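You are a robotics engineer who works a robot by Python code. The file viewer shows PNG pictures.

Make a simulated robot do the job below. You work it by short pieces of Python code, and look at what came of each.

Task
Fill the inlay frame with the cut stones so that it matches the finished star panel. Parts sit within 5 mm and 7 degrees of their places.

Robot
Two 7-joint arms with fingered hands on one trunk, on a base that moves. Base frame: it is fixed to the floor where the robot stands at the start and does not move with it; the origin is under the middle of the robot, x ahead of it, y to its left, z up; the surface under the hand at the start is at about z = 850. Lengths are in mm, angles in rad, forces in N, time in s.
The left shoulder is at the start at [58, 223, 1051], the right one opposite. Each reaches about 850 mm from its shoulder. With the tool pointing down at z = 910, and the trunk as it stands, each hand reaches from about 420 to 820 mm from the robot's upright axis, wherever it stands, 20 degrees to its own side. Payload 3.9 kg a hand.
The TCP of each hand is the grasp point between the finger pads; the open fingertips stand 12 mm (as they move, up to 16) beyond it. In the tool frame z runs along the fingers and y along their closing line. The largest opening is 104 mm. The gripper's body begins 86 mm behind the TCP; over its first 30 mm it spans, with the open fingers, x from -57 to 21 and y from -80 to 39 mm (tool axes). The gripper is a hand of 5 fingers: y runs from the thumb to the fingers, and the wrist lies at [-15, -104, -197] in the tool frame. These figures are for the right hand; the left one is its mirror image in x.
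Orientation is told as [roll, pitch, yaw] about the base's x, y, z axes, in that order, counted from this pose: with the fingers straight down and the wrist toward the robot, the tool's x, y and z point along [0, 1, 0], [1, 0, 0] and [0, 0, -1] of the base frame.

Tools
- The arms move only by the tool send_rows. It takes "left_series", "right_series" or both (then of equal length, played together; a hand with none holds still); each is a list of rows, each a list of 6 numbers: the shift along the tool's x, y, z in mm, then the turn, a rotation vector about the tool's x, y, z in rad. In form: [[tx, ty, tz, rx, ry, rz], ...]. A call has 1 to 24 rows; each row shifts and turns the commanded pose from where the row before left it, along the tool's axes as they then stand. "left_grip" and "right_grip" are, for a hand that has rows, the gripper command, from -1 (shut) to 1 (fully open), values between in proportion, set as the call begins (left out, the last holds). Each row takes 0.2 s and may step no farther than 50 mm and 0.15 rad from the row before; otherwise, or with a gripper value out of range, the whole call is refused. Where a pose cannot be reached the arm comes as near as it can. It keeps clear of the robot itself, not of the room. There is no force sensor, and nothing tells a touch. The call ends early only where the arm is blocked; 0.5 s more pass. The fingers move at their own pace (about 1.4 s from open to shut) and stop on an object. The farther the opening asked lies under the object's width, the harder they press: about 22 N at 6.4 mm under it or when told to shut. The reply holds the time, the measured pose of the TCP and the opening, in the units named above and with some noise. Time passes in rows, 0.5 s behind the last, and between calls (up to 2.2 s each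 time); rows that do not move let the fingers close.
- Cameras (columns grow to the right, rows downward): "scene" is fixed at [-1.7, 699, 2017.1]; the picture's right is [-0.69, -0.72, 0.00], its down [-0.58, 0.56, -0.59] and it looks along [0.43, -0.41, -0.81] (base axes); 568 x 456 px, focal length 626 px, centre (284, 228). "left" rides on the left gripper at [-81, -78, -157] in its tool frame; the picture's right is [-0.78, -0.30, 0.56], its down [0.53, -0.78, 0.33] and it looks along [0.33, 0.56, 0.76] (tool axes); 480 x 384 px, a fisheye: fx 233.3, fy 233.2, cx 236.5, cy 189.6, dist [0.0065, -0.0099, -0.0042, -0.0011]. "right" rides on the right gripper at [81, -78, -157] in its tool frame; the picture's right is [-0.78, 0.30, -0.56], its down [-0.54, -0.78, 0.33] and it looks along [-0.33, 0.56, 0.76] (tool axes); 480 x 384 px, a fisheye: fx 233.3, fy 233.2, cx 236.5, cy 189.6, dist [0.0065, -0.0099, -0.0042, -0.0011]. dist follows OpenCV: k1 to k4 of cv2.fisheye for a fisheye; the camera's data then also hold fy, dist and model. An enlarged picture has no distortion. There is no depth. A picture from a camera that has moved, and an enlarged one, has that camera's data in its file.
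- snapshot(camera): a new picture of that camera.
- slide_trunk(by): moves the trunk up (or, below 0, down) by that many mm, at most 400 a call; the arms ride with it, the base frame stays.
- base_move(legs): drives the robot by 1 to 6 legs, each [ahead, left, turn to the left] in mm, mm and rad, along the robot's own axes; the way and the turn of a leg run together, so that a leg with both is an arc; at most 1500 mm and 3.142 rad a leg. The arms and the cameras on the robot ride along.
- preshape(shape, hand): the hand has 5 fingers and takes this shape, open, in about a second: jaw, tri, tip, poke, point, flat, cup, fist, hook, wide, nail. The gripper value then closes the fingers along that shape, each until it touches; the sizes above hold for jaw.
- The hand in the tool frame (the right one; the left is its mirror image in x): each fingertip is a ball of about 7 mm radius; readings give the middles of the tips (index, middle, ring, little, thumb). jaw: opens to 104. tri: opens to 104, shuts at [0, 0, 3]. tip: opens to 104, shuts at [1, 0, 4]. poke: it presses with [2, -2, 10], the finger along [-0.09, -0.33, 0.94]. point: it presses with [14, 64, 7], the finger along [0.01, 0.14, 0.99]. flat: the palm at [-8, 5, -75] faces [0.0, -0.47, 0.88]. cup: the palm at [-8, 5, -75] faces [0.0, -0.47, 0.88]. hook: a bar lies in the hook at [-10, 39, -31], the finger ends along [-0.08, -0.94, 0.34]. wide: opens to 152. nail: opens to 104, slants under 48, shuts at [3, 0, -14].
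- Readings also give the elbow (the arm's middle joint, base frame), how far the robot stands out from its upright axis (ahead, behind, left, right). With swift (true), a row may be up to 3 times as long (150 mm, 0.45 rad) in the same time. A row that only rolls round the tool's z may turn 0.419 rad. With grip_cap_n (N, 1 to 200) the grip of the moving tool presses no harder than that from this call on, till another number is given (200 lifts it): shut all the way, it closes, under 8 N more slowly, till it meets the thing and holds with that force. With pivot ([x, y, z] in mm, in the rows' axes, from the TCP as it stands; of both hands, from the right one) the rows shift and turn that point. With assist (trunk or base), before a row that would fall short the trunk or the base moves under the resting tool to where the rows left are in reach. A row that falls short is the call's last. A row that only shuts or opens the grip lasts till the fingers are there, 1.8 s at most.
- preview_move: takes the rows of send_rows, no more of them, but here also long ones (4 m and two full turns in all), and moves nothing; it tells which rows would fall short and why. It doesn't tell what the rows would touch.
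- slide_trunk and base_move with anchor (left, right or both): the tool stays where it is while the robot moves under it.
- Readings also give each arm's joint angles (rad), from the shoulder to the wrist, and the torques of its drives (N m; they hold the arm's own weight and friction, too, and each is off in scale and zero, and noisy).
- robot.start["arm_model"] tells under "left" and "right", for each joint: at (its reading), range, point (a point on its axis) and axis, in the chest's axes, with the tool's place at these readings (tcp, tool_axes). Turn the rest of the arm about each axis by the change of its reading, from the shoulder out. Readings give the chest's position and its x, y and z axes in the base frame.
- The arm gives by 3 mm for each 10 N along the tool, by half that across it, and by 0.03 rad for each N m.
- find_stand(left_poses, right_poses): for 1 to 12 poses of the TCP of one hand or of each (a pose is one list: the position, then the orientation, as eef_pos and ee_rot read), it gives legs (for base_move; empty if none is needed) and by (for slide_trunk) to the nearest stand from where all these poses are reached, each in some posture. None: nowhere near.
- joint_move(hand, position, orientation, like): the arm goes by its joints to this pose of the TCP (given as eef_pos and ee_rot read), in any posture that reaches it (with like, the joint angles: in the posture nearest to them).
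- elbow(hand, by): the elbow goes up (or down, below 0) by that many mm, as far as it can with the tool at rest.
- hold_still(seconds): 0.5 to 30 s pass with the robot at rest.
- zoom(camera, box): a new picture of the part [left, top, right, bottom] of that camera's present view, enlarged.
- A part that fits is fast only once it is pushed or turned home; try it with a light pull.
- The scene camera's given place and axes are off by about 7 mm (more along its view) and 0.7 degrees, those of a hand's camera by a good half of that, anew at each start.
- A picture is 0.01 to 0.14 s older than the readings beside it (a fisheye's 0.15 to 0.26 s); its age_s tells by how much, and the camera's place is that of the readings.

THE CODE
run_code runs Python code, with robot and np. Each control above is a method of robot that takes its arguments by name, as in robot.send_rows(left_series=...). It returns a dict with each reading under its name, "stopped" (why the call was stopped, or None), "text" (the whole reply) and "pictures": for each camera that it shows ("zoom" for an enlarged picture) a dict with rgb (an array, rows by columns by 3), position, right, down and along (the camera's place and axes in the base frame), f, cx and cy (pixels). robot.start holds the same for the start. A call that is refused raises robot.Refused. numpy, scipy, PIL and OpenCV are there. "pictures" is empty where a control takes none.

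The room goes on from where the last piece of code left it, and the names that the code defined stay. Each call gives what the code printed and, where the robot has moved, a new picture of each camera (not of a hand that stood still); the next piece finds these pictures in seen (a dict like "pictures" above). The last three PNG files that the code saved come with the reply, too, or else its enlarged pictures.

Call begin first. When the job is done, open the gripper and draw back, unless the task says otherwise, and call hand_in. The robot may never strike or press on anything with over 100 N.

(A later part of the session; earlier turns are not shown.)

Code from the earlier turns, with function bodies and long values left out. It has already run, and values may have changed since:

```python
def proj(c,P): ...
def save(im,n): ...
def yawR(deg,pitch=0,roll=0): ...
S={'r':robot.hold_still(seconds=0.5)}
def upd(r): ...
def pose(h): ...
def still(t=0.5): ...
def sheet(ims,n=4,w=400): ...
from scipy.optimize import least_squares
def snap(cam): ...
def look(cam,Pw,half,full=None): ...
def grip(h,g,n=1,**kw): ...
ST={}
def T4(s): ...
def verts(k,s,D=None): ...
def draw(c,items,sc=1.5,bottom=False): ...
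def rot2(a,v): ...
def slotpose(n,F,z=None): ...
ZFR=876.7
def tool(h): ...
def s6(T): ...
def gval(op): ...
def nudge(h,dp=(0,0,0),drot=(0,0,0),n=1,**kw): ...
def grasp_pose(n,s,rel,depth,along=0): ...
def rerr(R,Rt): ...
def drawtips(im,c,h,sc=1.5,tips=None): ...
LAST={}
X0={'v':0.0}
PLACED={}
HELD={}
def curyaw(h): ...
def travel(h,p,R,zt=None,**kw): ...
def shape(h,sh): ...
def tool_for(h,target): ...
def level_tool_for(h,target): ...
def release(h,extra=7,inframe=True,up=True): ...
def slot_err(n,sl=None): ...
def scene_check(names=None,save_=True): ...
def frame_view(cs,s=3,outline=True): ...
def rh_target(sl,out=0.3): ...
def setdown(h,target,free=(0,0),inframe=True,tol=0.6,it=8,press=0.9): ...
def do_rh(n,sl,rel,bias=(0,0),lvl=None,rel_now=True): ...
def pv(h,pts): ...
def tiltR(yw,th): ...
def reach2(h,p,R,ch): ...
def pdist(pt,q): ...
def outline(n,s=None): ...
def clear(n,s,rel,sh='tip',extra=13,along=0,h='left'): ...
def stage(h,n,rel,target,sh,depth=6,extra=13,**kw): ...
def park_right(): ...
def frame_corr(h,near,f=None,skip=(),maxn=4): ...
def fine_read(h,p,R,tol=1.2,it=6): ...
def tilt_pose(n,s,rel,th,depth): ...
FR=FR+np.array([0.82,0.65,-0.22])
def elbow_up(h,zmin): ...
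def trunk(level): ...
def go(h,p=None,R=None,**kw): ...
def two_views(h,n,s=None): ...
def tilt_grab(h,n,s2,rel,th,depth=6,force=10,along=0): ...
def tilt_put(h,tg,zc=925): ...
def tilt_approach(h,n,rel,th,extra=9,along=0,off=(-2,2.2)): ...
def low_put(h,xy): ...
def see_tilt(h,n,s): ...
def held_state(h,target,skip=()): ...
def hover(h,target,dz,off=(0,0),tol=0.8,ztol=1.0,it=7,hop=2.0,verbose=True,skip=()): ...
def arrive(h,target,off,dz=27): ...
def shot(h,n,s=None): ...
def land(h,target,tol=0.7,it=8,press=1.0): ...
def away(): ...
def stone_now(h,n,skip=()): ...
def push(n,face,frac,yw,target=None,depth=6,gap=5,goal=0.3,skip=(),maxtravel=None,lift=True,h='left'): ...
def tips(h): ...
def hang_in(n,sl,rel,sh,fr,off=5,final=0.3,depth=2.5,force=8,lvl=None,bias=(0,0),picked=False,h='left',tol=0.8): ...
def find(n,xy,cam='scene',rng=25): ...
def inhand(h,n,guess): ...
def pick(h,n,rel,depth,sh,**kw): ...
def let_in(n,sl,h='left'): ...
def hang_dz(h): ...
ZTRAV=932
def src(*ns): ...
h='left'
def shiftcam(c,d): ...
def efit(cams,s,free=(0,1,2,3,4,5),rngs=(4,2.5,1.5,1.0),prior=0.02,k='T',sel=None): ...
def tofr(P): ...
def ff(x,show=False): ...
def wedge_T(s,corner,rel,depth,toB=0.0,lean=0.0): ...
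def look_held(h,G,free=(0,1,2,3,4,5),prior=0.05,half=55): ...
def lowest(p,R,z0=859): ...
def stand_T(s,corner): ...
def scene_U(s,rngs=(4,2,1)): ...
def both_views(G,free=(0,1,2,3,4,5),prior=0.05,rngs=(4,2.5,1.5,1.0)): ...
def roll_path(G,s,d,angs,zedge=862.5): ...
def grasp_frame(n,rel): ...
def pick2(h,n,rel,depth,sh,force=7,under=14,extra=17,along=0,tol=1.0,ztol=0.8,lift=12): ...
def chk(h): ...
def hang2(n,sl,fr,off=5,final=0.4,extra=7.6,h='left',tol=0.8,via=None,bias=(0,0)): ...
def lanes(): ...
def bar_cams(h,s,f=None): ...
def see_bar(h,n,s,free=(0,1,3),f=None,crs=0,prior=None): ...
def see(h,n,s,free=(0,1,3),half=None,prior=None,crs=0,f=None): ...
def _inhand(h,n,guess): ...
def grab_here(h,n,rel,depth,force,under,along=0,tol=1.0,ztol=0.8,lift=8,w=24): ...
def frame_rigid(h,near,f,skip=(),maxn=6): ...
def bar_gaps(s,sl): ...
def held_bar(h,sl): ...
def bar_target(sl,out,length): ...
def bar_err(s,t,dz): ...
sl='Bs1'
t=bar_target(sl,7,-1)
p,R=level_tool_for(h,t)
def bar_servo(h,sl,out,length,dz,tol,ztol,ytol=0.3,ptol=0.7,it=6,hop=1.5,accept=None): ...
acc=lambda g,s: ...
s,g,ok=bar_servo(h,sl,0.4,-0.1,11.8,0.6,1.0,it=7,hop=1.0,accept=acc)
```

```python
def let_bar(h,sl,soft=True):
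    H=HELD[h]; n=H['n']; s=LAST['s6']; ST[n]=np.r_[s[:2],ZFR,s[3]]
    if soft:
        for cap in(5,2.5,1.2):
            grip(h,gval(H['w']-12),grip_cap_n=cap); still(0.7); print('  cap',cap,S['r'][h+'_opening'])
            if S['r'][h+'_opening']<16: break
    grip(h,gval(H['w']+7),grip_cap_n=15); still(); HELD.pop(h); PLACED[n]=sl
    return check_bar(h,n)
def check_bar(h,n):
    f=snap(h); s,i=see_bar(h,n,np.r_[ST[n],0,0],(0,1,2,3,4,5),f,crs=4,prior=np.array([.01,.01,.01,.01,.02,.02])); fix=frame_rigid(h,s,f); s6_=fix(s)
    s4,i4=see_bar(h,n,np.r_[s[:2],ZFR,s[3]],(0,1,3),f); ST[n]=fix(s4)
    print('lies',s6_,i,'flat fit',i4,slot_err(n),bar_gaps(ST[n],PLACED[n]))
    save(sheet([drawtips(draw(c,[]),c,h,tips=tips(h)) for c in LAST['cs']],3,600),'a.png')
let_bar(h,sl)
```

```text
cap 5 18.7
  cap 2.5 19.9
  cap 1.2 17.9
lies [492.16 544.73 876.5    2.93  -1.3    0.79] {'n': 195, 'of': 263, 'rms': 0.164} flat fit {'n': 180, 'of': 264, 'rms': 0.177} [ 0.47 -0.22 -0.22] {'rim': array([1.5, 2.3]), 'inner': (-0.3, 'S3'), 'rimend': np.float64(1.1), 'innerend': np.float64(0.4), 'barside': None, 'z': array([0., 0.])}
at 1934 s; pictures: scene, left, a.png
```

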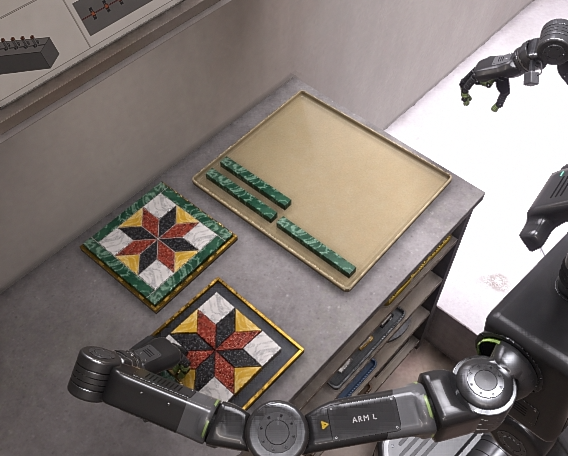

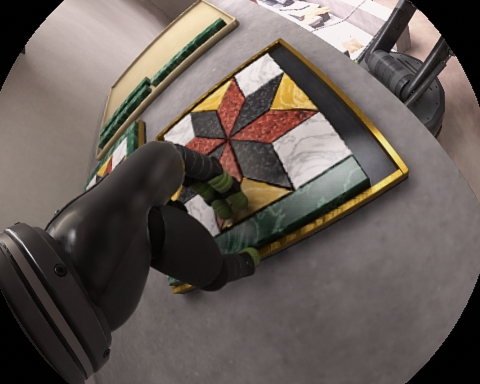

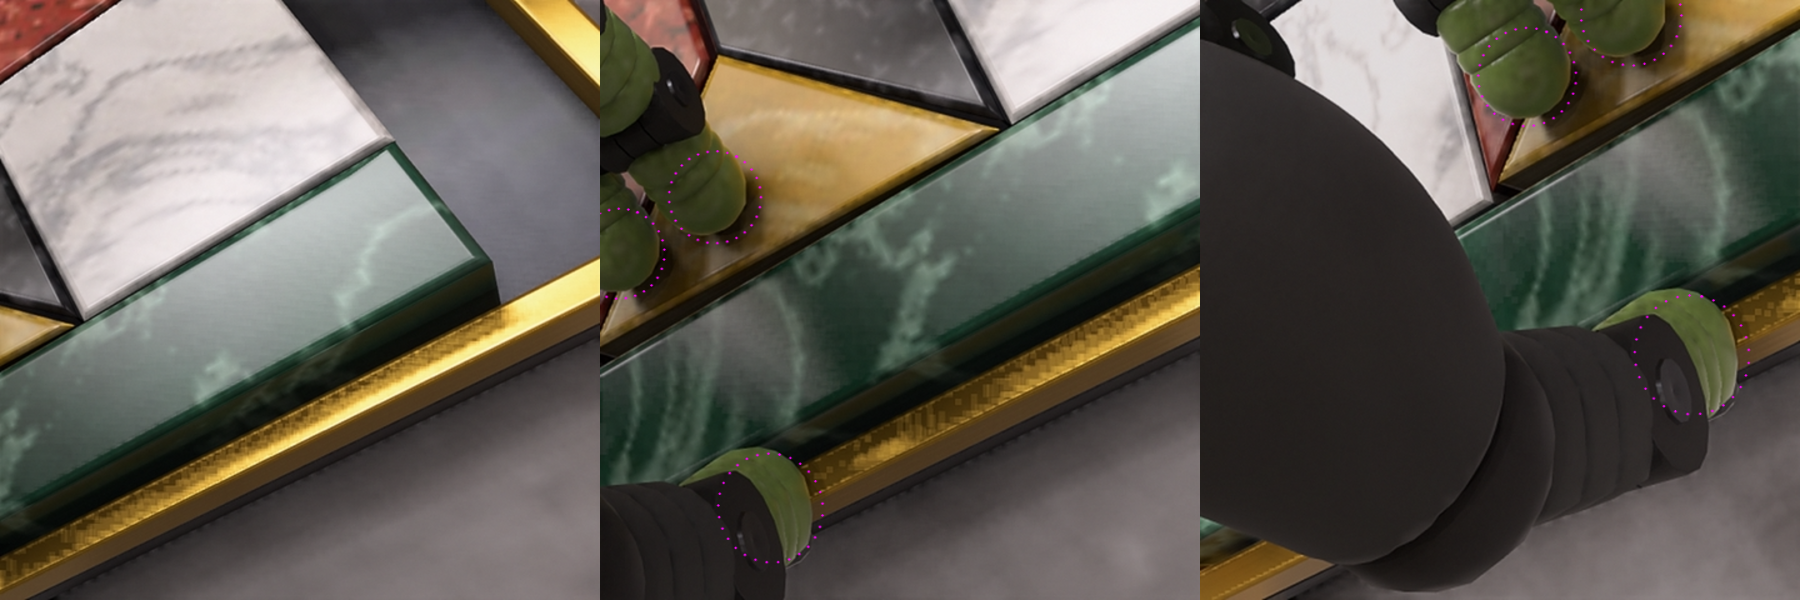

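```python
nudge(h,(0,0,20),n=3); nudge(h,(0,0,24),n=2)
def bar_pick(h,n,rel,depth=4.3,force=15,extra=9):
    X0['v']=0; X0['h']=h; p,R,w=grasp_pose(n,ST[n],rel,depth)
    travel(h,p,R,grip=gval(w+extra),grip_cap_n=force); go(h,p+[0,0,22],R,step=20); still(0.8); print(S['r']['left_elbow'],S['r']['left_joint angles'])
    s,i=see_bar(h,n,ST[n],crs=4); print(s-ST[n],i); assert i['n']>60; ST[n]=s
    grab_here(h,n,rel,depth,force,12,tol=1.3); still(3); s1=chk(h)
    save(sheet([drawtips(draw(c,[('B',s1)]),c,h,tips=tips(h)) for c in LAST['cs']],3,600),'a.png')
travel(h,np.r_[600,40,ZTRAV],yawR(-40)); still(); scene_check(); lanes()
bar_pick(h,'B3',-90,extra=12)
```

```text
K3 Ks0 err [-0.23  0.77 -0.71] change [-0.  0.  0.] 142 
R3 Rs1 err [-0.32 -0.53 -0.49] change [ 0. -0.  0.] 153 
K1 Ks2 err [-0.63 -0.35 -0.14] change [-0.02 -0.07 -0.12] 137 
R4 Rs3 err [ 0.05  0.73 -0.36] change [-0.03 -0.05 -0.01] 129 
K4 Ks4 err [-0.11  0.35  0.24] change [ 0.01 -0.    0.01] 128 
R1 Rs5 err [0.98 1.14 0.2 ] change [ 0.    0.   -0.01] 147 
K2 Ks6 err [ 0.55 -0.71 -0.21] change [-0.   -0.01  0.05] 127 
R2 Rs7 err [ 0.39 -0.96 -0.45] change [ 0.09  0.01 -0.01] 147 
S1 Ss0 err [-0.7  -0.05  0.35] change [ 0.01  0.01 -0.  ] 188 
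S3 Ss1 err [0.29 0.01 0.12] change [-0.   -0.96  1.25] 182 
S4 Ss2 err [ 0.38  0.21 -2.07] change [0.06 0.03 0.18] 97 
S2 Ss3 err [ 0.59  0.22 -0.49] change [-0.    0.    0.02] 161 
T4 Ts2 err [0.68 0.27 0.29] change [-0.01 -0.02 -0.02] 72 
T3 Ts1 err [-0.44 -1.29 -1.87] change [ 0.26 -1.22  0.05] 78 
T2 Ts0 err [ 0.39 -1.59  0.34] change [ 0.   -0.    0.02] 71 
T1 Ts3 err [-0.65  0.16 -0.42] change [ 0.01 -0.    0.02] 75 
B4 Bs1 err [ 0.35 -0.62  0.2 ] change [-0.1  -0.4   0.42] 245 
{'far': [(25.8, 'S2'), (26.0, 'T2'), (27.1, 'R2')], 'left': [(26.6, 'S1'), (26.6, 'S3'), (26.7, 'T3')], 'near': [(26.1, 'S4'), (26.9, 'S3'), (27.1, 'T4')], 'right': [(25.9, 'S4'), (26.5, 'T1'), (26.6, 'K2')]}
[316.4, 418.7, 1034.8] [1.614, 0.712, -1.272, 1.548, 1.878, -1.278, -0.682]
[ 0.32 -0.16  0.   -0.24] {'n': 229, 'of': 288, 'rms': 0.173}
   e 1 [-0.27 -0.69 -1.2 ] [ 0.06  0.   -0.44] ok
   e 1 [ 0.66 -0.09  0.  ] [ 0.07 -0.11 -0.62] ok
before [527.57 113.47 877.41   4.12  -0.83   0.8 ] {'n': 242, 'of': 275, 'rms': 0.178}
closed 22.3 [[-8.6, 16.8, 3.3], [9.8, 17.0, 3.4], [0.0, -17.1, 2.0]]
held B3 in tool [ 0.78  0.09 -1.15] yaw/tilt [88.89 -1.48  0.54] slip [0.58 0.44 0.46] depth 3.8 247 open 22.3
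held B3 in tool [ 0.8   0.16 -1.  ] yaw/tilt [89.07 -1.23  0.55] slip [0.61 0.51 0.61] depth 3.7 253 open 22.3
at 1957 s; pictures: scene, left, frame.png, a.png
```

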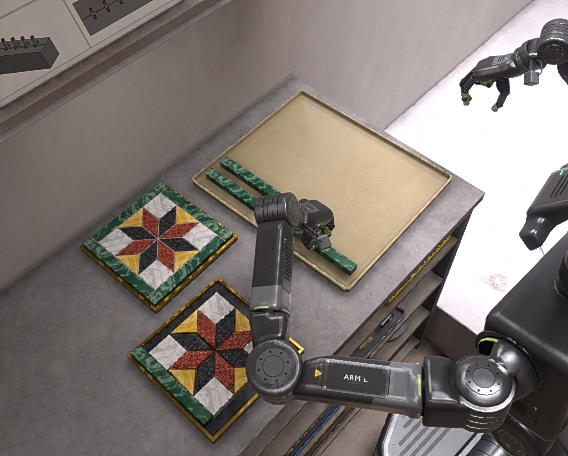

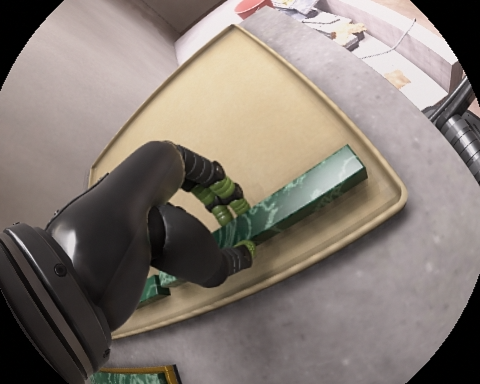

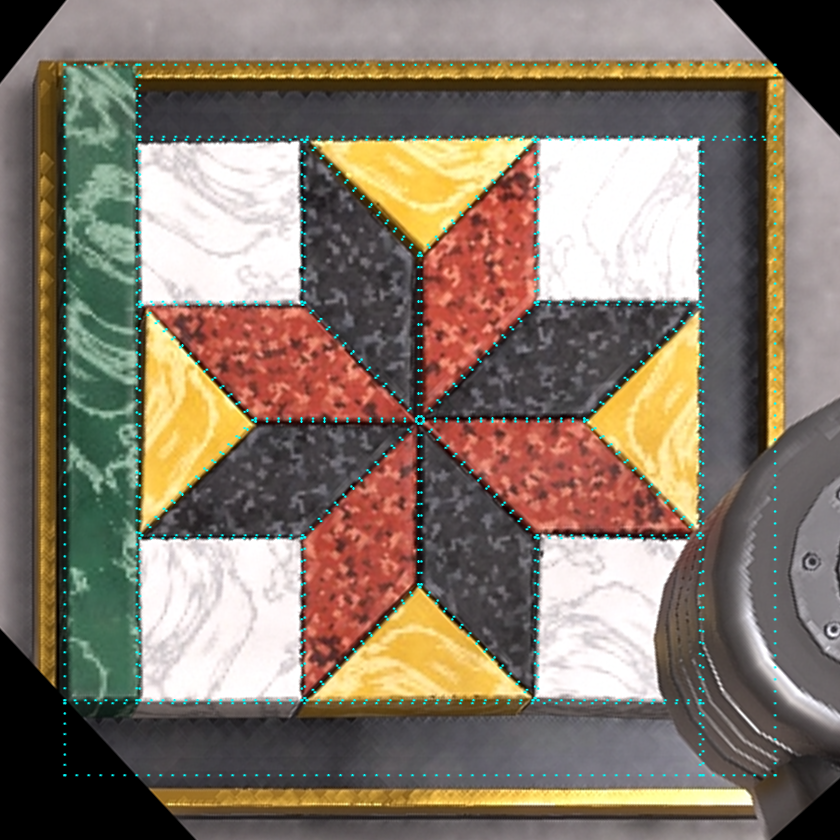

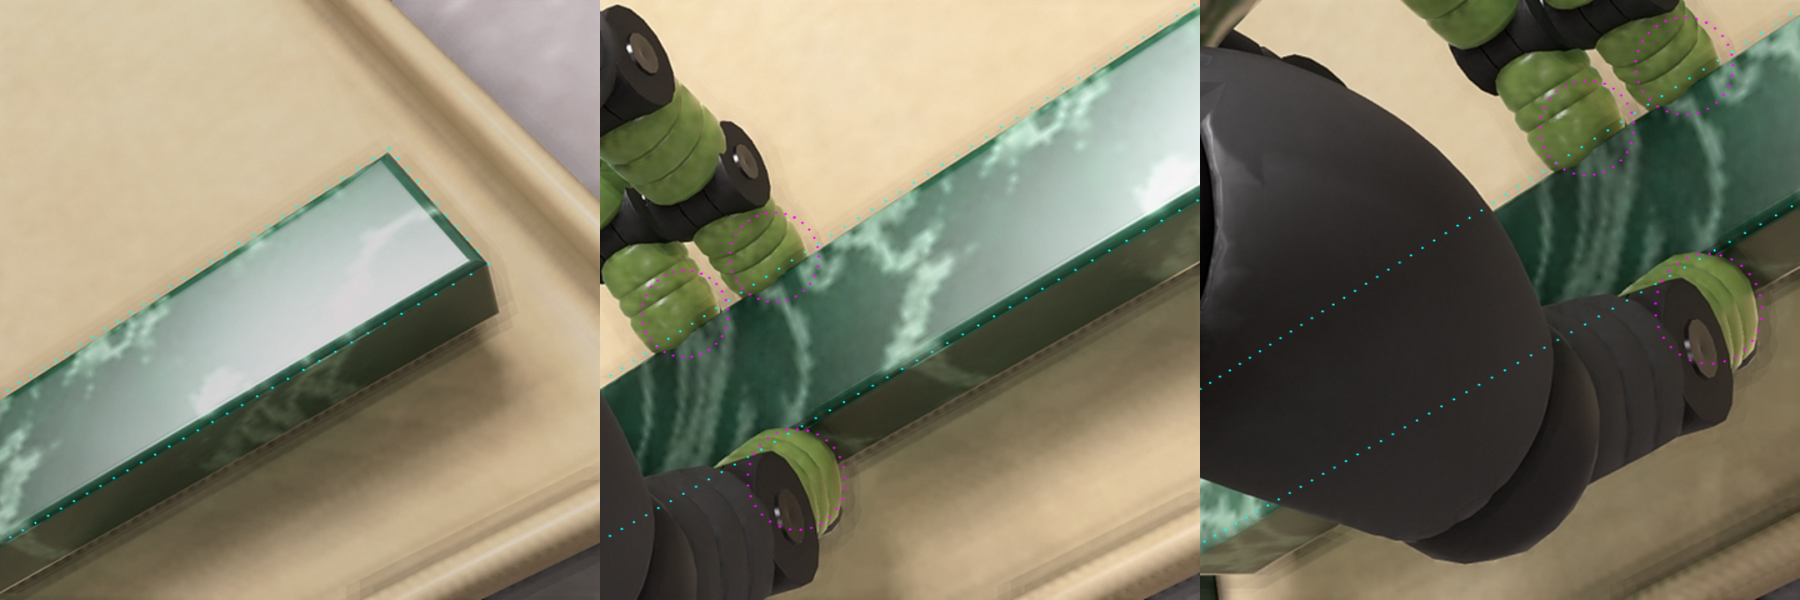

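```python
sl='Bs2'; t=bar_target(sl,6,-1)
p,R=level_tool_for(h,t); go(h,np.r_[pose(h)[0][:2],915],step=10); print(elbow_up(h,1040))
go(h,np.r_[520,130,915],R,step=20,ang=0.06); still(); chk(h); print(S['r']['left_elbow'])
go(h,np.r_[470,420,915],R,step=22); still(); chk(h); print(S['r']['left_elbow'],S['r']['left_joint angles'])
assert HELD[h]['zg']<1.3
print(pv(h,[(np.r_[p[:2],912],R),(p+[0,0,11],R)]))
go(h,np.r_[p[:2],912],R,step=16); go(h,p+[0,0,27],R,step=8); still(); print(S['r']['left_elbow'],S['r']['left_joint angles'])
s,g,ok=bar_servo(h,sl,5.5,-0.8,26,1.6,2.2,0.45,0.7); print(LAST['used'],HELD[h]['zg'])
save(sheet([drawtips(draw(c,[]),c,h,tips=tips(h)) for c in LAST['cs']],3,600),'a.png')
```

```text
1062.2
held B3 in tool [0.72 1.32 1.02] yaw/tilt [89.1   1.3   0.16] slip [0.52 1.67 2.64] depth 1.7 276 open 20.7
[308.2, 425.9, 1105.8]
held B3 in tool [-1.82  0.09 -1.29] yaw/tilt [89.82 -0.01 -0.38] slip [-2.02  0.44  0.32] depth 4.0 236 open 22.1
[89.6, 550.5, 1064.5] [1.861, 1.525, -1.532, 2.0, 1.295, -1.178, 0.6]
every row is in reach
[-17.2, 544.6, 1048.5] [1.906, 1.857, -1.574, 2.239, 1.335, -1.161, 0.504]
   0 e [0.5 0.1 0.3] rot [-0.02 -0.    0.34] {'rim': [-4.3, -3.0], 'inner': (6.0, 'S3'), 'rimend': 2.9, 'innerend': -1.3, 'barside': 6.0, 'z': [25.8, 25.6]} tcp z 903.1 ok
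[('T4', [0.3, -1.2]), ('R4', [0.4, -1.0]), ('K4', [0.4, -1.0]), ('S4', [0.3, -0.9]), ('R1', [0.3, -0.9]), ('T1', [0.3, -0.8])] 1.0365532548814826
at 1974 s; pictures: scene, left, a.png
```

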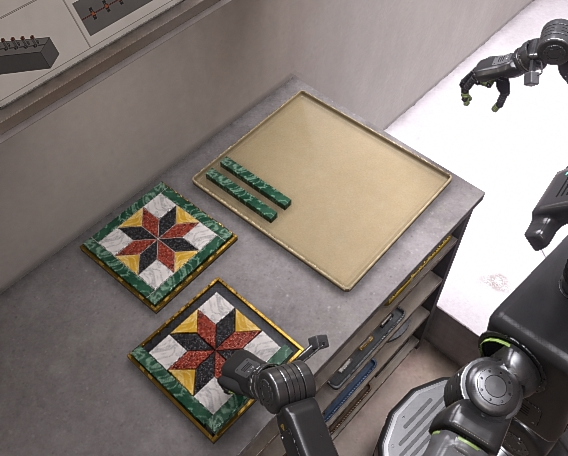

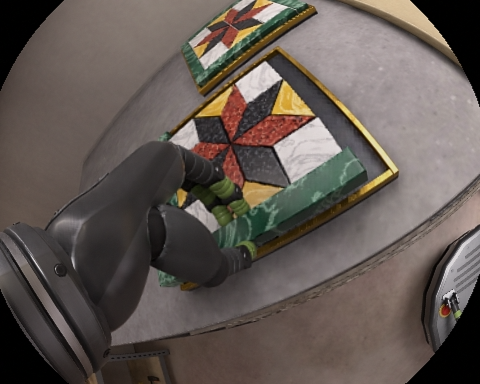

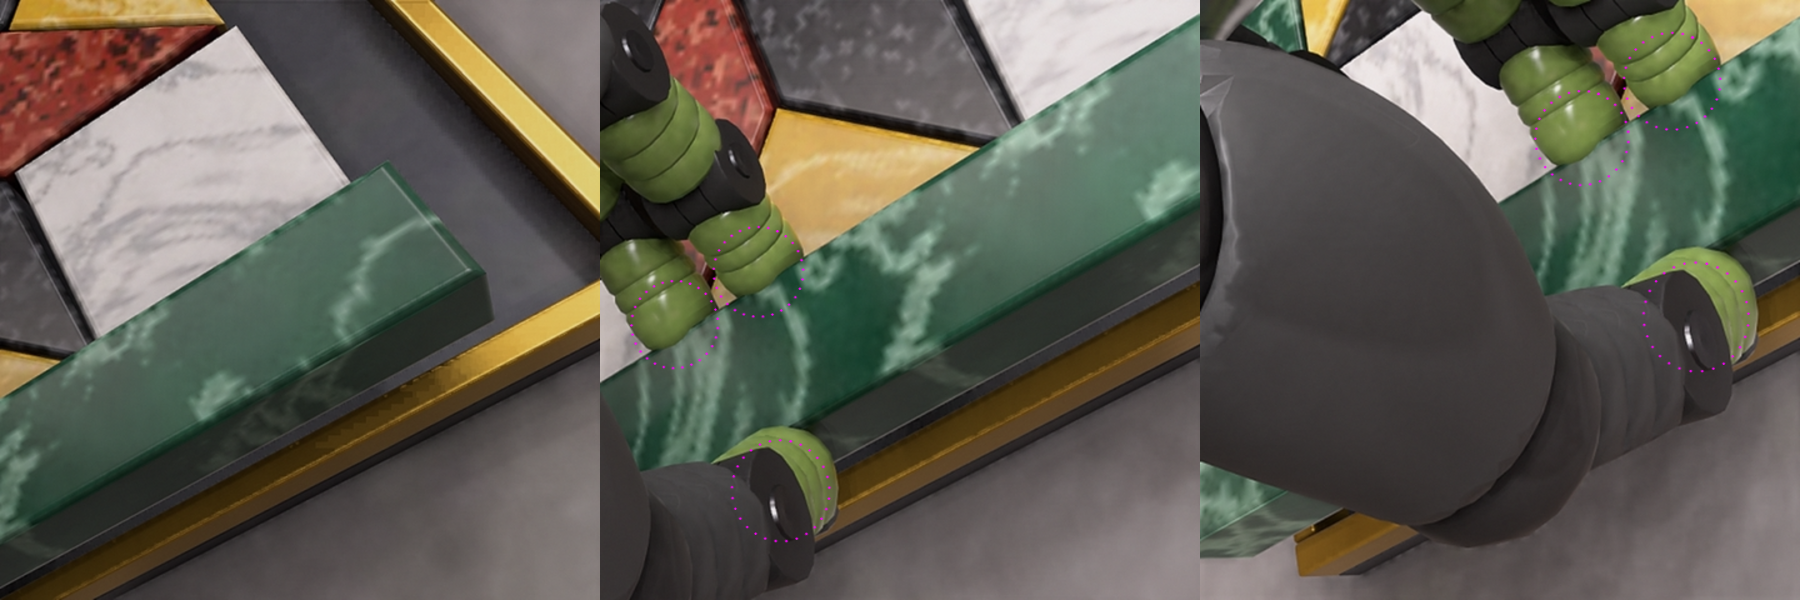

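```python
nudge(h,(0,0,-(s[2]-ZFR-13.5)),n=4); still()
s,g,ok=bar_servo(h,sl,3.2,-0.6,12.3,1.4,1.5,0.35,0.7)
s,g,ok=bar_servo(h,sl,0.2,-0.1,11.3,0.6,1.0,it=8,hop=1.0,accept=acc); print(LAST['used'])
save(sheet([drawtips(draw(c,[]),c,h,tips=tips(h)) for c in LAST['cs']],3,600),'a.png')
```

```text
0 e [ 1.9 -2.5 -2.3] rot [-0.05 -0.    0.38] {'rim': [-4.6, -3.2], 'inner': (6.3, 'S3'), 'rimend': 4.1, 'innerend': -2.6, 'barside': 6.2, 'z': [14.8, 14.5]} tcp z 892.6 
   1 e [ 0.7 -1.  -1.6] rot [-0.14 -0.01 -0.15] {'rim': [-2.2, -2.7], 'inner': (4.3, 'S4'), 'rimend': 2.9, 'innerend': -1.3, 'barside': 5.7, 'z': [14.1, 13.6]} tcp z 890.2 
   2 e [-0.6  1.1  1.4] rot [ 0.52  0.03 -0.03] {'rim': [-0.2, -0.3], 'inner': (2.3, 'S4'), 'rimend': 1.9, 'innerend': -0.2, 'barside': 3.3, 'z': [10.0, 11.7]} tcp z 888.1 ok
   0 e [-0.  -2.   0.3] rot [ 0.45  0.03 -0.03] {'rim': [-0.3, -0.4], 'inner': (2.4, 'S4'), 'rimend': 1.9, 'innerend': -0.2, 'barside': 3.4, 'z': [10.3, 11.7]} tcp z 888.1 
   1 e [ 0.1 -0.8 -0.3] rot [0.08 0.   0.04] {'rim': [0.6, 0.8], 'inner': (1.4, 'S4'), 'rimend': 1.9, 'innerend': -0.2, 'barside': 2.2, 'z': [11.5, 11.7]} tcp z 888.2 ok
[('R4', [0.4, 0.6]), ('K4', [0.4, 0.6]), ('S4', [0.3, 0.5]), ('R1', [0.4, 0.5]), ('K2', [0.5, 0.5]), ('T1', [0.6, 0.5])]
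at 1981 s; pictures: scene, left, a.png
```

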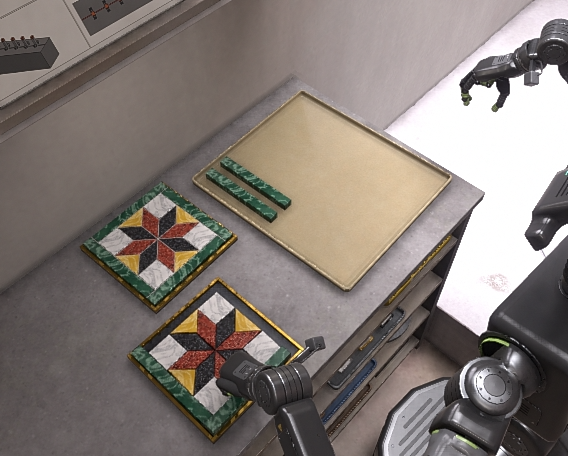

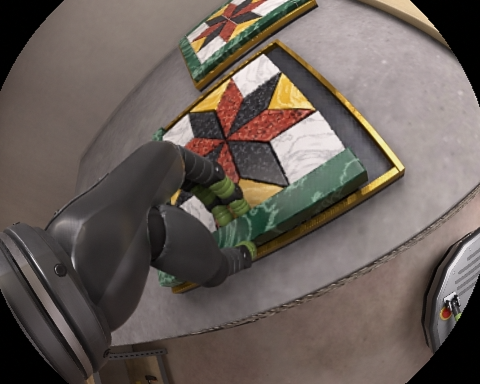

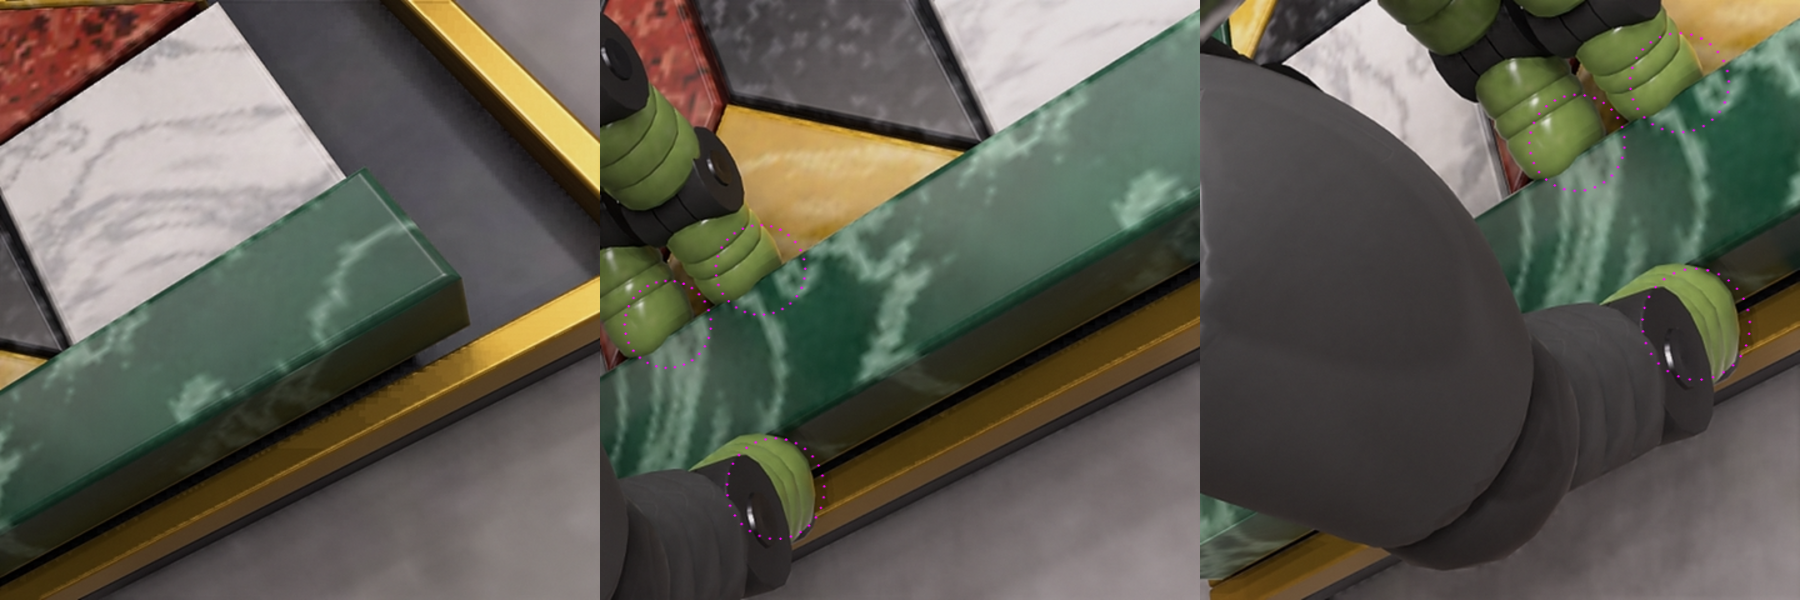

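```python
acc=lambda g,s: g['rim'].min()>0.9 and 0.6<g['rimend']<2.6 and g['z'].max()<14.5
s,g,ok=bar_servo(h,sl,0.0,-0.1,11.3,0.6,1.0,it=5,hop=0.8,accept=acc)
if ok: let_bar(h,sl)
```

```text
0 e [ 0.1 -1.  -0.2] rot [0.08 0.   0.06] {'rim': [0.7, 0.9], 'inner': (1.4, 'S4'), 'rimend': 1.9, 'innerend': -0.2, 'barside': 2.1, 'z': [11.4, 11.6]} tcp z 888.2 
   1 e [ 1.2 -0.3  0.2] rot [-0.92 -0.06  0.03] {'rim': [1.2, 1.3], 'inner': (0.9, 'S4'), 'rimend': 2.6, 'innerend': -0.9, 'barside': 1.7, 'z': [12.7, 9.5]} tcp z 888.1 
   2 e [-0.2  0.7  0.4] rot [-0.51 -0.03  0.55] {'rim': [1.3, 3.3], 'inner': (-0.2, 'S3'), 'rimend': 1.3, 'innerend': 0.1, 'barside': -0.3, 'z': [11.7, 10.0]} tcp z 887.8 ok
  cap 5 21.9
  cap 2.5 14.2
lies [378.26 443.34 877.69  93.16  -0.74  -0.45] {'n': 287, 'of': 339, 'rms': 0.179} flat fit {'n': 252, 'of': 344, 'rms': 0.187} [ 0.04 -0.35 -0.01] {'rim': array([1.7, 1.7]), 'inner': (0.4, 'S4'), 'rimend': np.float64(2.0), 'innerend': np.float64(-0.3), 'barside': np.float64(1.2), 'z': array([0., 0.])}
at 1988 s; pictures: scene, left, a.png
```

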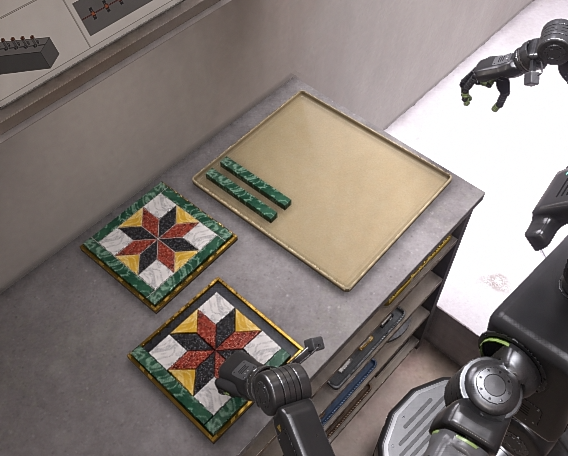

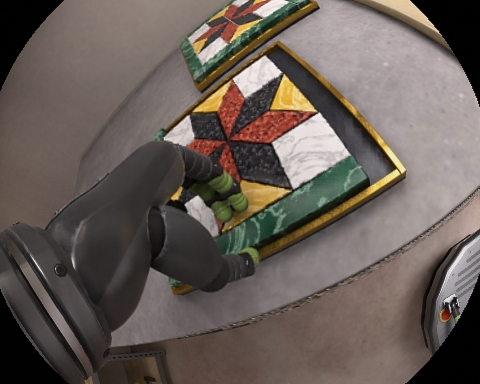

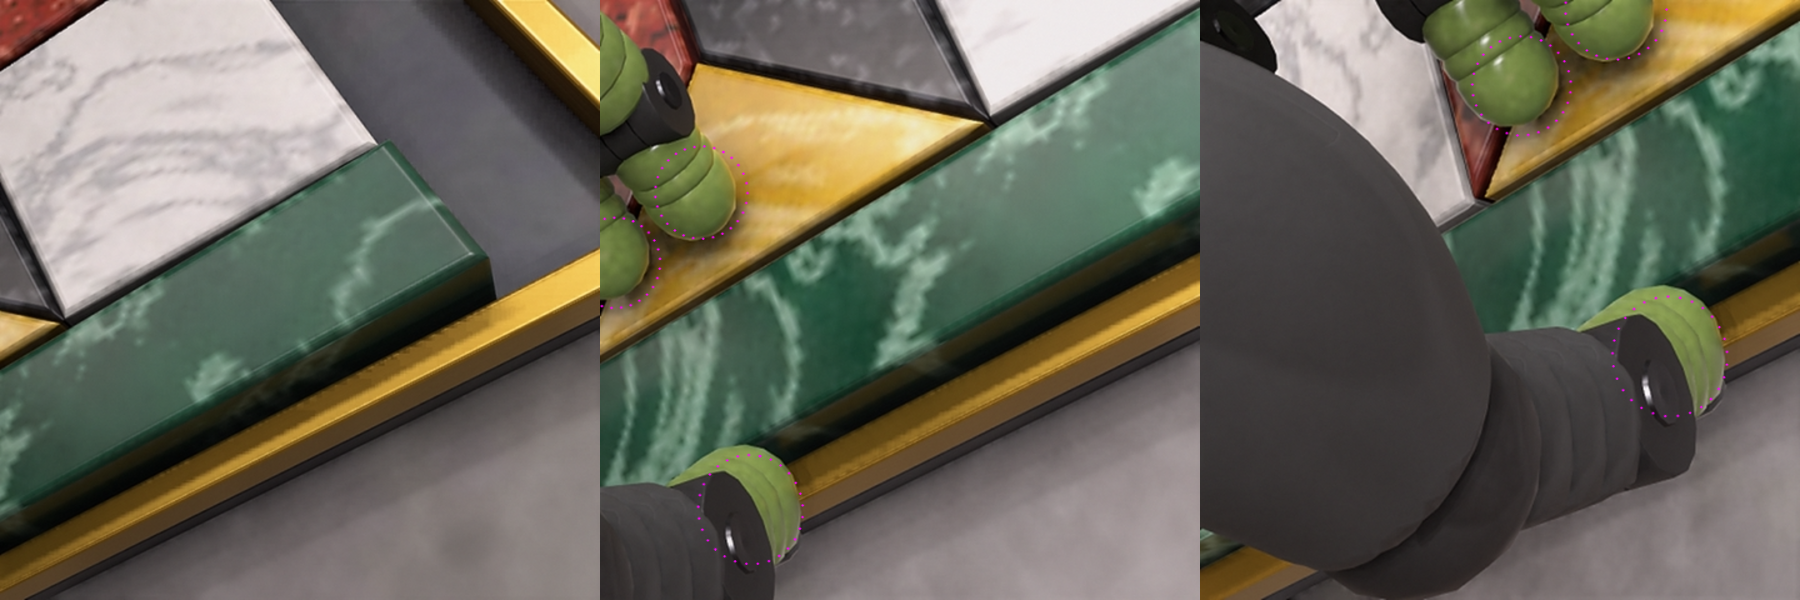

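```python
nudge(h,(0,0,20),n=3); nudge(h,(0,0,24),n=2)
travel(h,np.r_[520,300,ZTRAV],yawR(0)); travel(h,np.r_[560,-30,ZTRAV+10],yawR(-30)); still(); scene_check(list(PLACED)+['B1','B2']); lanes()
for n in('B2','B1'):
  for rel in(-90,90):
    for along in(0,-45,-85):
        o=[]
        for th in(0,15,30,45):
            p,R,w=tilt_pose(n,ST[n],rel,th*(-np.sign(rel)),6); p[:2]+=rot2(ST[n][3],(along,0))
            t=pv(h,[(np.r_[560,100,ZTRAV],yawR(rel*0.8)),(np.r_[p[:2]-[60,0],925],R),(p+[0,0,22],R),(p,R)]); o.append('ok' if 'every' in t else '--')
        print(n,rel,along,o,R[:,2].round(2))
```

```text
K3 Ks0 err [-0.24  0.75 -0.76] change [ 0.   -0.02 -0.05] 134 
R3 Rs1 err [-0.31 -0.54 -0.51] change [ 0.01 -0.   -0.02] 153 
K1 Ks2 err [-0.66 -0.37 -0.12] change [-0.03 -0.02  0.03] 114 
R4 Rs3 err [ 0.05  0.73 -0.38] change [-0.   -0.   -0.02] 128 
K4 Ks4 err [-0.13  0.38  0.31] change [-0.01  0.03  0.07] 124 
R1 Rs5 err [0.98 1.13 0.21] change [ 0.   -0.    0.02] 145 
K2 Ks6 err [ 0.57 -0.7  -0.21] change [ 0.02  0.01 -0.  ] 126 
R2 Rs7 err [ 0.39 -0.97 -0.48] change [-0.   -0.01 -0.03] 142 
S1 Ss0 err [-0.7  -0.05  0.36] change [0.   0.   0.02] 186 
S3 Ss1 err [0.3  0.01 0.12] change [ 0.01 -0.01  0.  ] 184 
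S4 Ss2 err [ 0.52  0.22 -1.92] change [0.14 0.01 0.15] 158 
S2 Ss3 err [ 0.57  0.22 -0.48] change [-0.02 -0.    0.01] 162 
T4 Ts2 err [0.69 0.3  0.31] change [0.02 0.03 0.01] 67 
T3 Ts1 err [-0.4  -1.32 -1.88] change [ 0.04 -0.02 -0.02] 74 
T2 Ts0 err [ 0.41 -1.59  0.29] change [ 0.02  0.01 -0.05] 78 
T1 Ts3 err [-0.68  0.17 -0.41] change [-0.03  0.01  0.01] 71 
B4 Bs1 err [ 0.33 -0.64  0.21] change [-0.02 -0.03  0.01] 227 
B3 Bs2 err [ 0.22 -0.78  0.33] change [ 0.21 -0.42  0.34] 275 
B1 None err [755.14 135.3  876.4    5.31] change [-0. -0.  0.] 234 
B2 None err [759.91  85.34 876.4    5.16] change [ 0. -0.  0.] 279 
{'far': [(25.9, 'S2'), (26.1, 'T2'), (27.1, 'R2')], 'left': [(26.5, 'S1'), (26.6, 'S3'), (26.7, 'T3')], 'near': [(26.3, 'S4'), (26.9, 'S3'), (27.2, 'T4')], 'right': [(26.0, 'S4'), (26.6, 'K2'), (26.6, 'T1')]}
B2 -90 0 ['--', '--', 'ok', 'ok'] [ 0.7   0.06 -0.71]
B2 -90 -45 ['--', 'ok', 'ok', 'ok'] [ 0.7   0.06 -0.71]
B2 -90 -85 ['ok', 'ok', 'ok', 'ok'] [ 0.7   0.06 -0.71]
B2 90 0 ['--', '--', '--', 'ok'] [ 0.7   0.06 -0.71]
B2 90 -45 ['--', '--', 'ok', 'ok'] [ 0.7   0.06 -0.71]
B2 90 -85 ['--', 'ok', 'ok', '--'] [ 0.7   0.06 -0.71]
B1 -90 0 ['--', '--', 'ok', 'ok'] [ 0.7   0.07 -0.71]
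B1 -90 -45 ['--', 'ok', 'ok', 'ok'] [ 0.7   0.07 -0.71]
B1 -90 -85 ['ok', 'ok', 'ok', 'ok'] [ 0.7   0.07 -0.71]
B1 90 0 ['--', '--', 'ok', 'ok'] [ 0.7   0.07 -0.71]
B1 90 -45 ['--', 'ok', 'ok', 'ok'] [ 0.7   0.07 -0.71]
B1 90 -85 ['--', 'ok', 'ok', '--'] [ 0.7   0.07 -0.71]
at 1996 s; pictures: scene, left, frame.png
```

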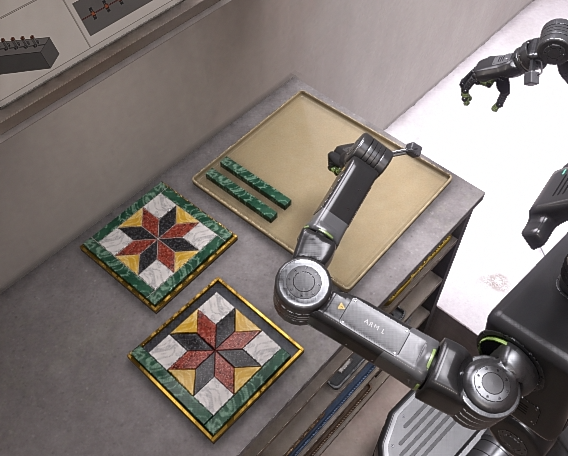

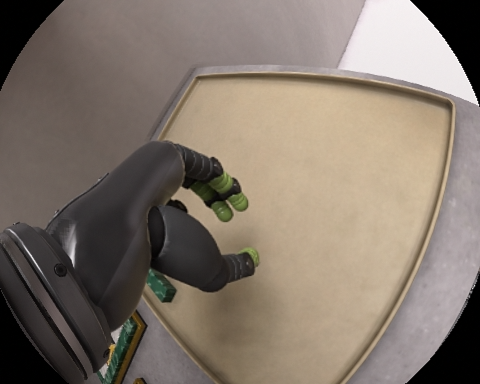

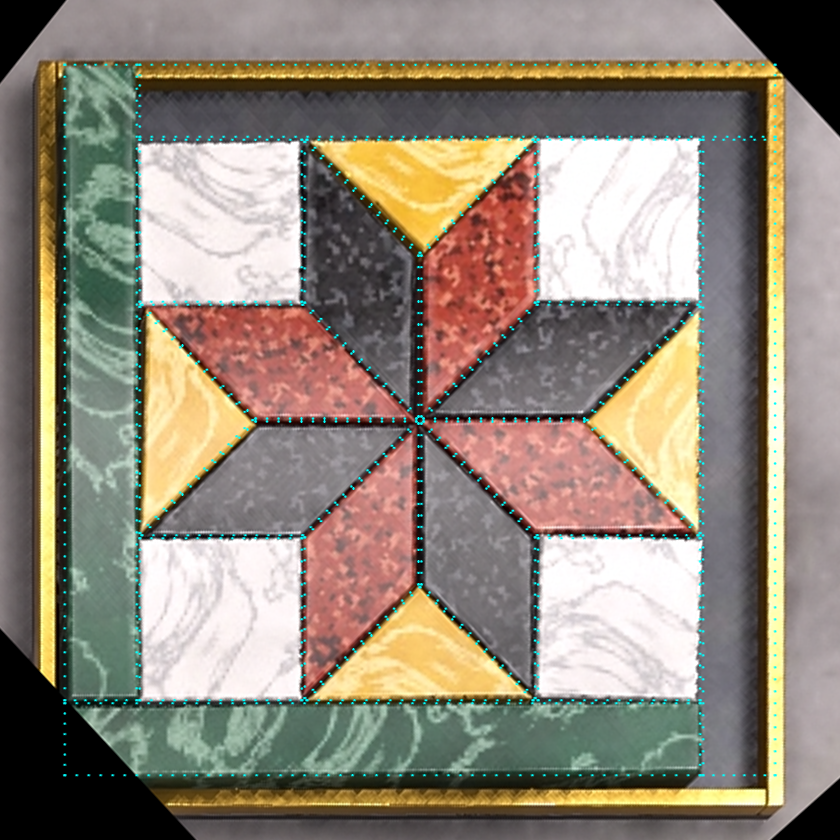

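```python
def draw_bar(h,n,to,along=-83,depth=6.5):
    X0['v']=0; X0['h']=h; p,R,w=grasp_pose(n,ST[n],-90,depth,along)
    travel(h,p+[-30,0,0],R,grip=gval(w+13),grip_cap_n=8); go(h,p+[0,0,20],R,step=15); still(0.8); print(S['r']['left_elbow'],S['r']['left_joint angles'])
    s,i=see_bar(h,n,ST[n],(0,1)); print(s-ST[n],i)
    if i['n']>30 and np.linalg.norm((s-ST[n])[:2])<4: p,R,w=grasp_pose(n,s,-90,depth,along)
    pc=pose(h)[0]; nudge(h,np.r_[(p-pc)[:2],0]); nudge(h,(0,0,p[2]-pc[2]),n=4); still(); print('at',p-pose(h)[0],S['r']['left_elbow'])
    e=p-pose(h)[0]
    if np.abs(e).max()>2: nudge(h,e*0.8); still(); print('at',p-pose(h)[0])
    grip(h,gval(w-10),grip_cap_n=8); still(); print('closed',S['r'][h+'_opening']); assert S['r'][h+'_opening']>17
    d=np.r_[np.array(to)-ST[n][:2],0]; nudge(h,(0,0,2))
    nudge(h,d/3,n=7); print(S['r'][h+'_opening'],pose(h)[0],S['r']['left_elbow'])
    for k in range(2):
        if S['r']['left_elbow'][2]<990: elbow_up(h,1020)
        nudge(h,d/3+[0,0,p[2]+2-pose(h)[0][2]],n=7); print(S['r'][h+'_opening'],pose(h)[0],S['r']['left_elbow'])
    nudge(h,(0,0,p[2]-pose(h)[0][2])); grip(h,gval(w+12)); still(); ST[n][:2]=to
    nudge(h,(0,0,22),n=3); still()
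    z=look('scene',ST[n][:3],125); save(draw(z,[('B',ST[n])]),'a.png')
    nudge(h,(0,0,35),n=2)
draw_bar(h,'B2',(555,55))
go(h,np.r_[pose(h)[0][:2]+[110,0],ZTRAV]); still(); s,i=see_bar(h,'B2',ST['B2'],crs=12); print(s,i)
```

```text
[382.2, 240.3, 1060.8] [1.717, 0.113, -1.22, 0.382, 1.852, -1.464, -1.23]
[-0.31  1.2   0.    0.  ] {'n': 119, 'of': 165, 'rms': 0.205}
at [-1.16 -0.83 -0.5 ] [383.3, 239.0, 1055.6]
closed 22.2
21.8 [608.7  69.9 875.1] [359.8, 340.8, 1026.3]
23.6 [543.1  60.8 877. ] [339.8, 385.6, 1023.8]
23.2 [474.1  49.9 874.6] [318.1, 410.1, 1020.3]
[554.95  55.01 876.4    5.19] {'n': 223, 'of': 285, 'rms': 0.183}
at 2018 s; pictures: scene, left, a.png
```

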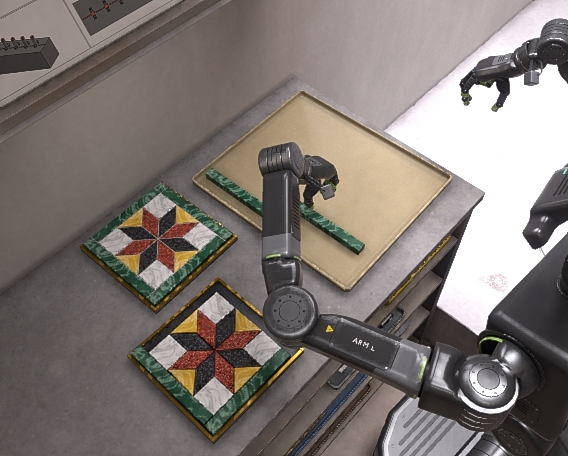

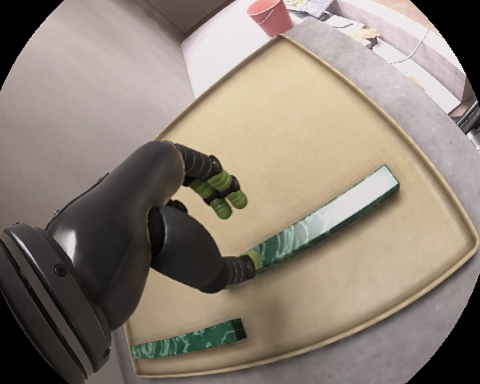

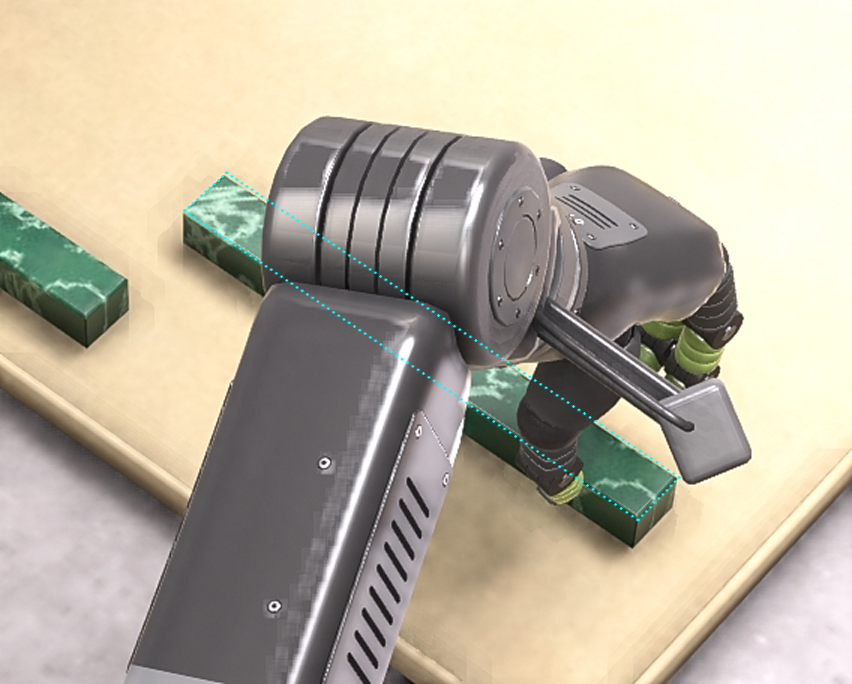

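```python
ST['B2']=s
draw_bar(h,'B1',(550,112))
go(h,np.r_[pose(h)[0][:2]+[110,0],ZTRAV]); still(); s,i=see_bar(h,'B1',ST['B1'],crs=12); print(s,i); ST['B1']=s
for n in('B1','B2'):
    p,R,w=grasp_pose(n,ST[n],90,4); print(n,pv(h,[(np.r_[p[:2],ZTRAV],yawR(5)),(np.r_[p[:2],ZTRAV],R),(p,R)])[:150])
```

```text
[378.1, 279.4, 1054.9] [1.7, 0.225, -1.216, 0.457, 1.857, -1.499, -1.248]
[0.25 0.94 0.   0.  ] {'n': 70, 'of': 158, 'rms': 0.222}
at [ 1.25 -1.85  0.3 ] [377.7, 282.7, 1045.9]
closed 24.4
24.0 [603.  121.4 875.3] [348.2, 372.2, 1029.1]
24.0 [534.4 113.2 876.2] [316.6, 419.5, 1021.5]
24.0 [465.4 106.3 876.8] [289.2, 448.5, 1020.7]
[549.39 114.29 876.4    5.15] {'n': 145, 'of': 281, 'rms': 0.197}
B1 every row is in reach
B2 every row is in reach
at 2039 s; pictures: scene, left, a.png
```

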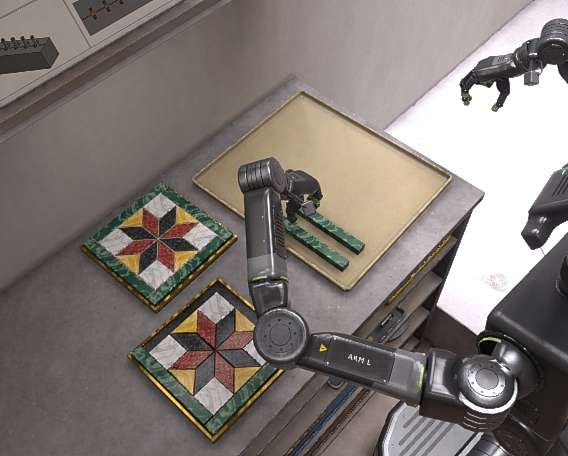

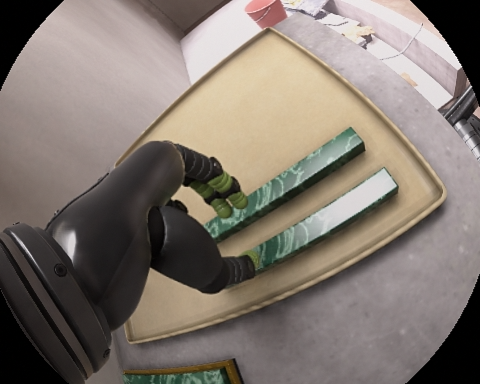

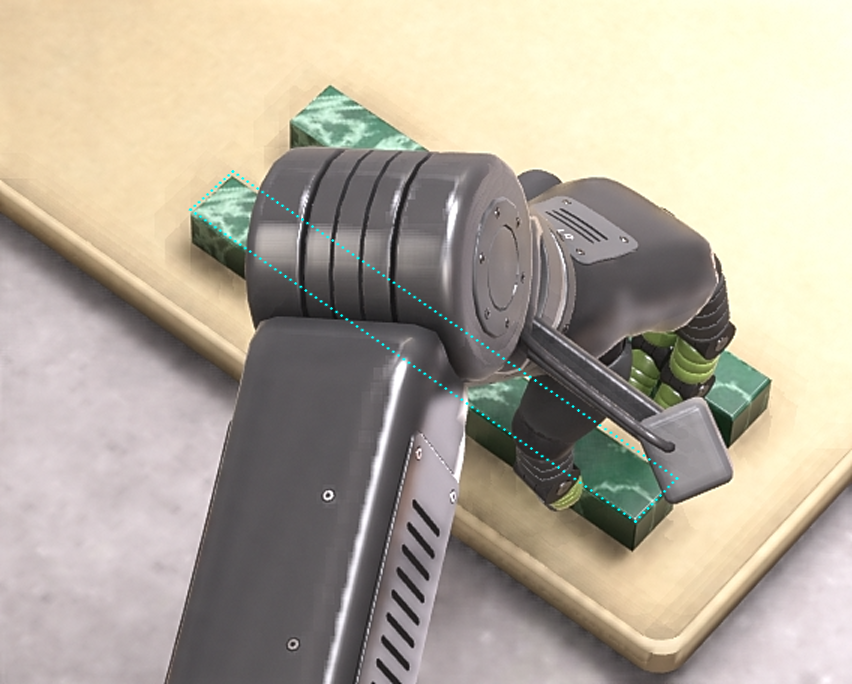

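```python
go(h,np.r_[560,110,950],yawR(5),step=30,ang=0.12); print(S['r']['left_elbow'])
bar_pick(h,'B1',90,depth=4.8,extra=12); print(S['r']['left_elbow'],S['r']['left_joint angles'])
```

```text
[334.0, 392.5, 1102.0]
[364.8, 250.3, 1168.1] [2.11, 0.127, -2.054, 1.274, 1.775, -1.869, 2.644]
[-0.54 -0.7   0.    0.1 ] {'n': 239, 'of': 379, 'rms': 0.186}
   e 0 [-0.45 -0.22 -0.7 ] [ 0.41 -0.08 -0.11] ok
   e 7 [-1.67 -1.96 -0.8 ] [ 0.41 -0.08 -0.12] 
before [549.14 112.76 878.02   5.49   0.61  -0.16] {'n': 250, 'of': 352, 'rms': 0.179}
closed 18.0 [[-8.9, 16.5, 3.8], [8.6, 16.2, 3.8], [0.0, -17.5, 2.3]]
held B1 in tool [-0.06 -0.26 -2.01] yaw/tilt [-90.81   0.1   -1.32] slip [-1.27  2.4  -0.1 ] depth 4.1 239 open 18.0
held B1 in tool [ 0.13 -0.16 -1.87] yaw/tilt [-90.9   -1.03  -0.71] slip [-1.09  2.49  0.04] depth 4.0 239 open 17.8
[368.1, 248.4, 1162.8] [2.077, 0.134, -2.044, 1.279, 1.745, -1.862, 2.658]
at 2069 s; pictures: scene, left, a.png
```

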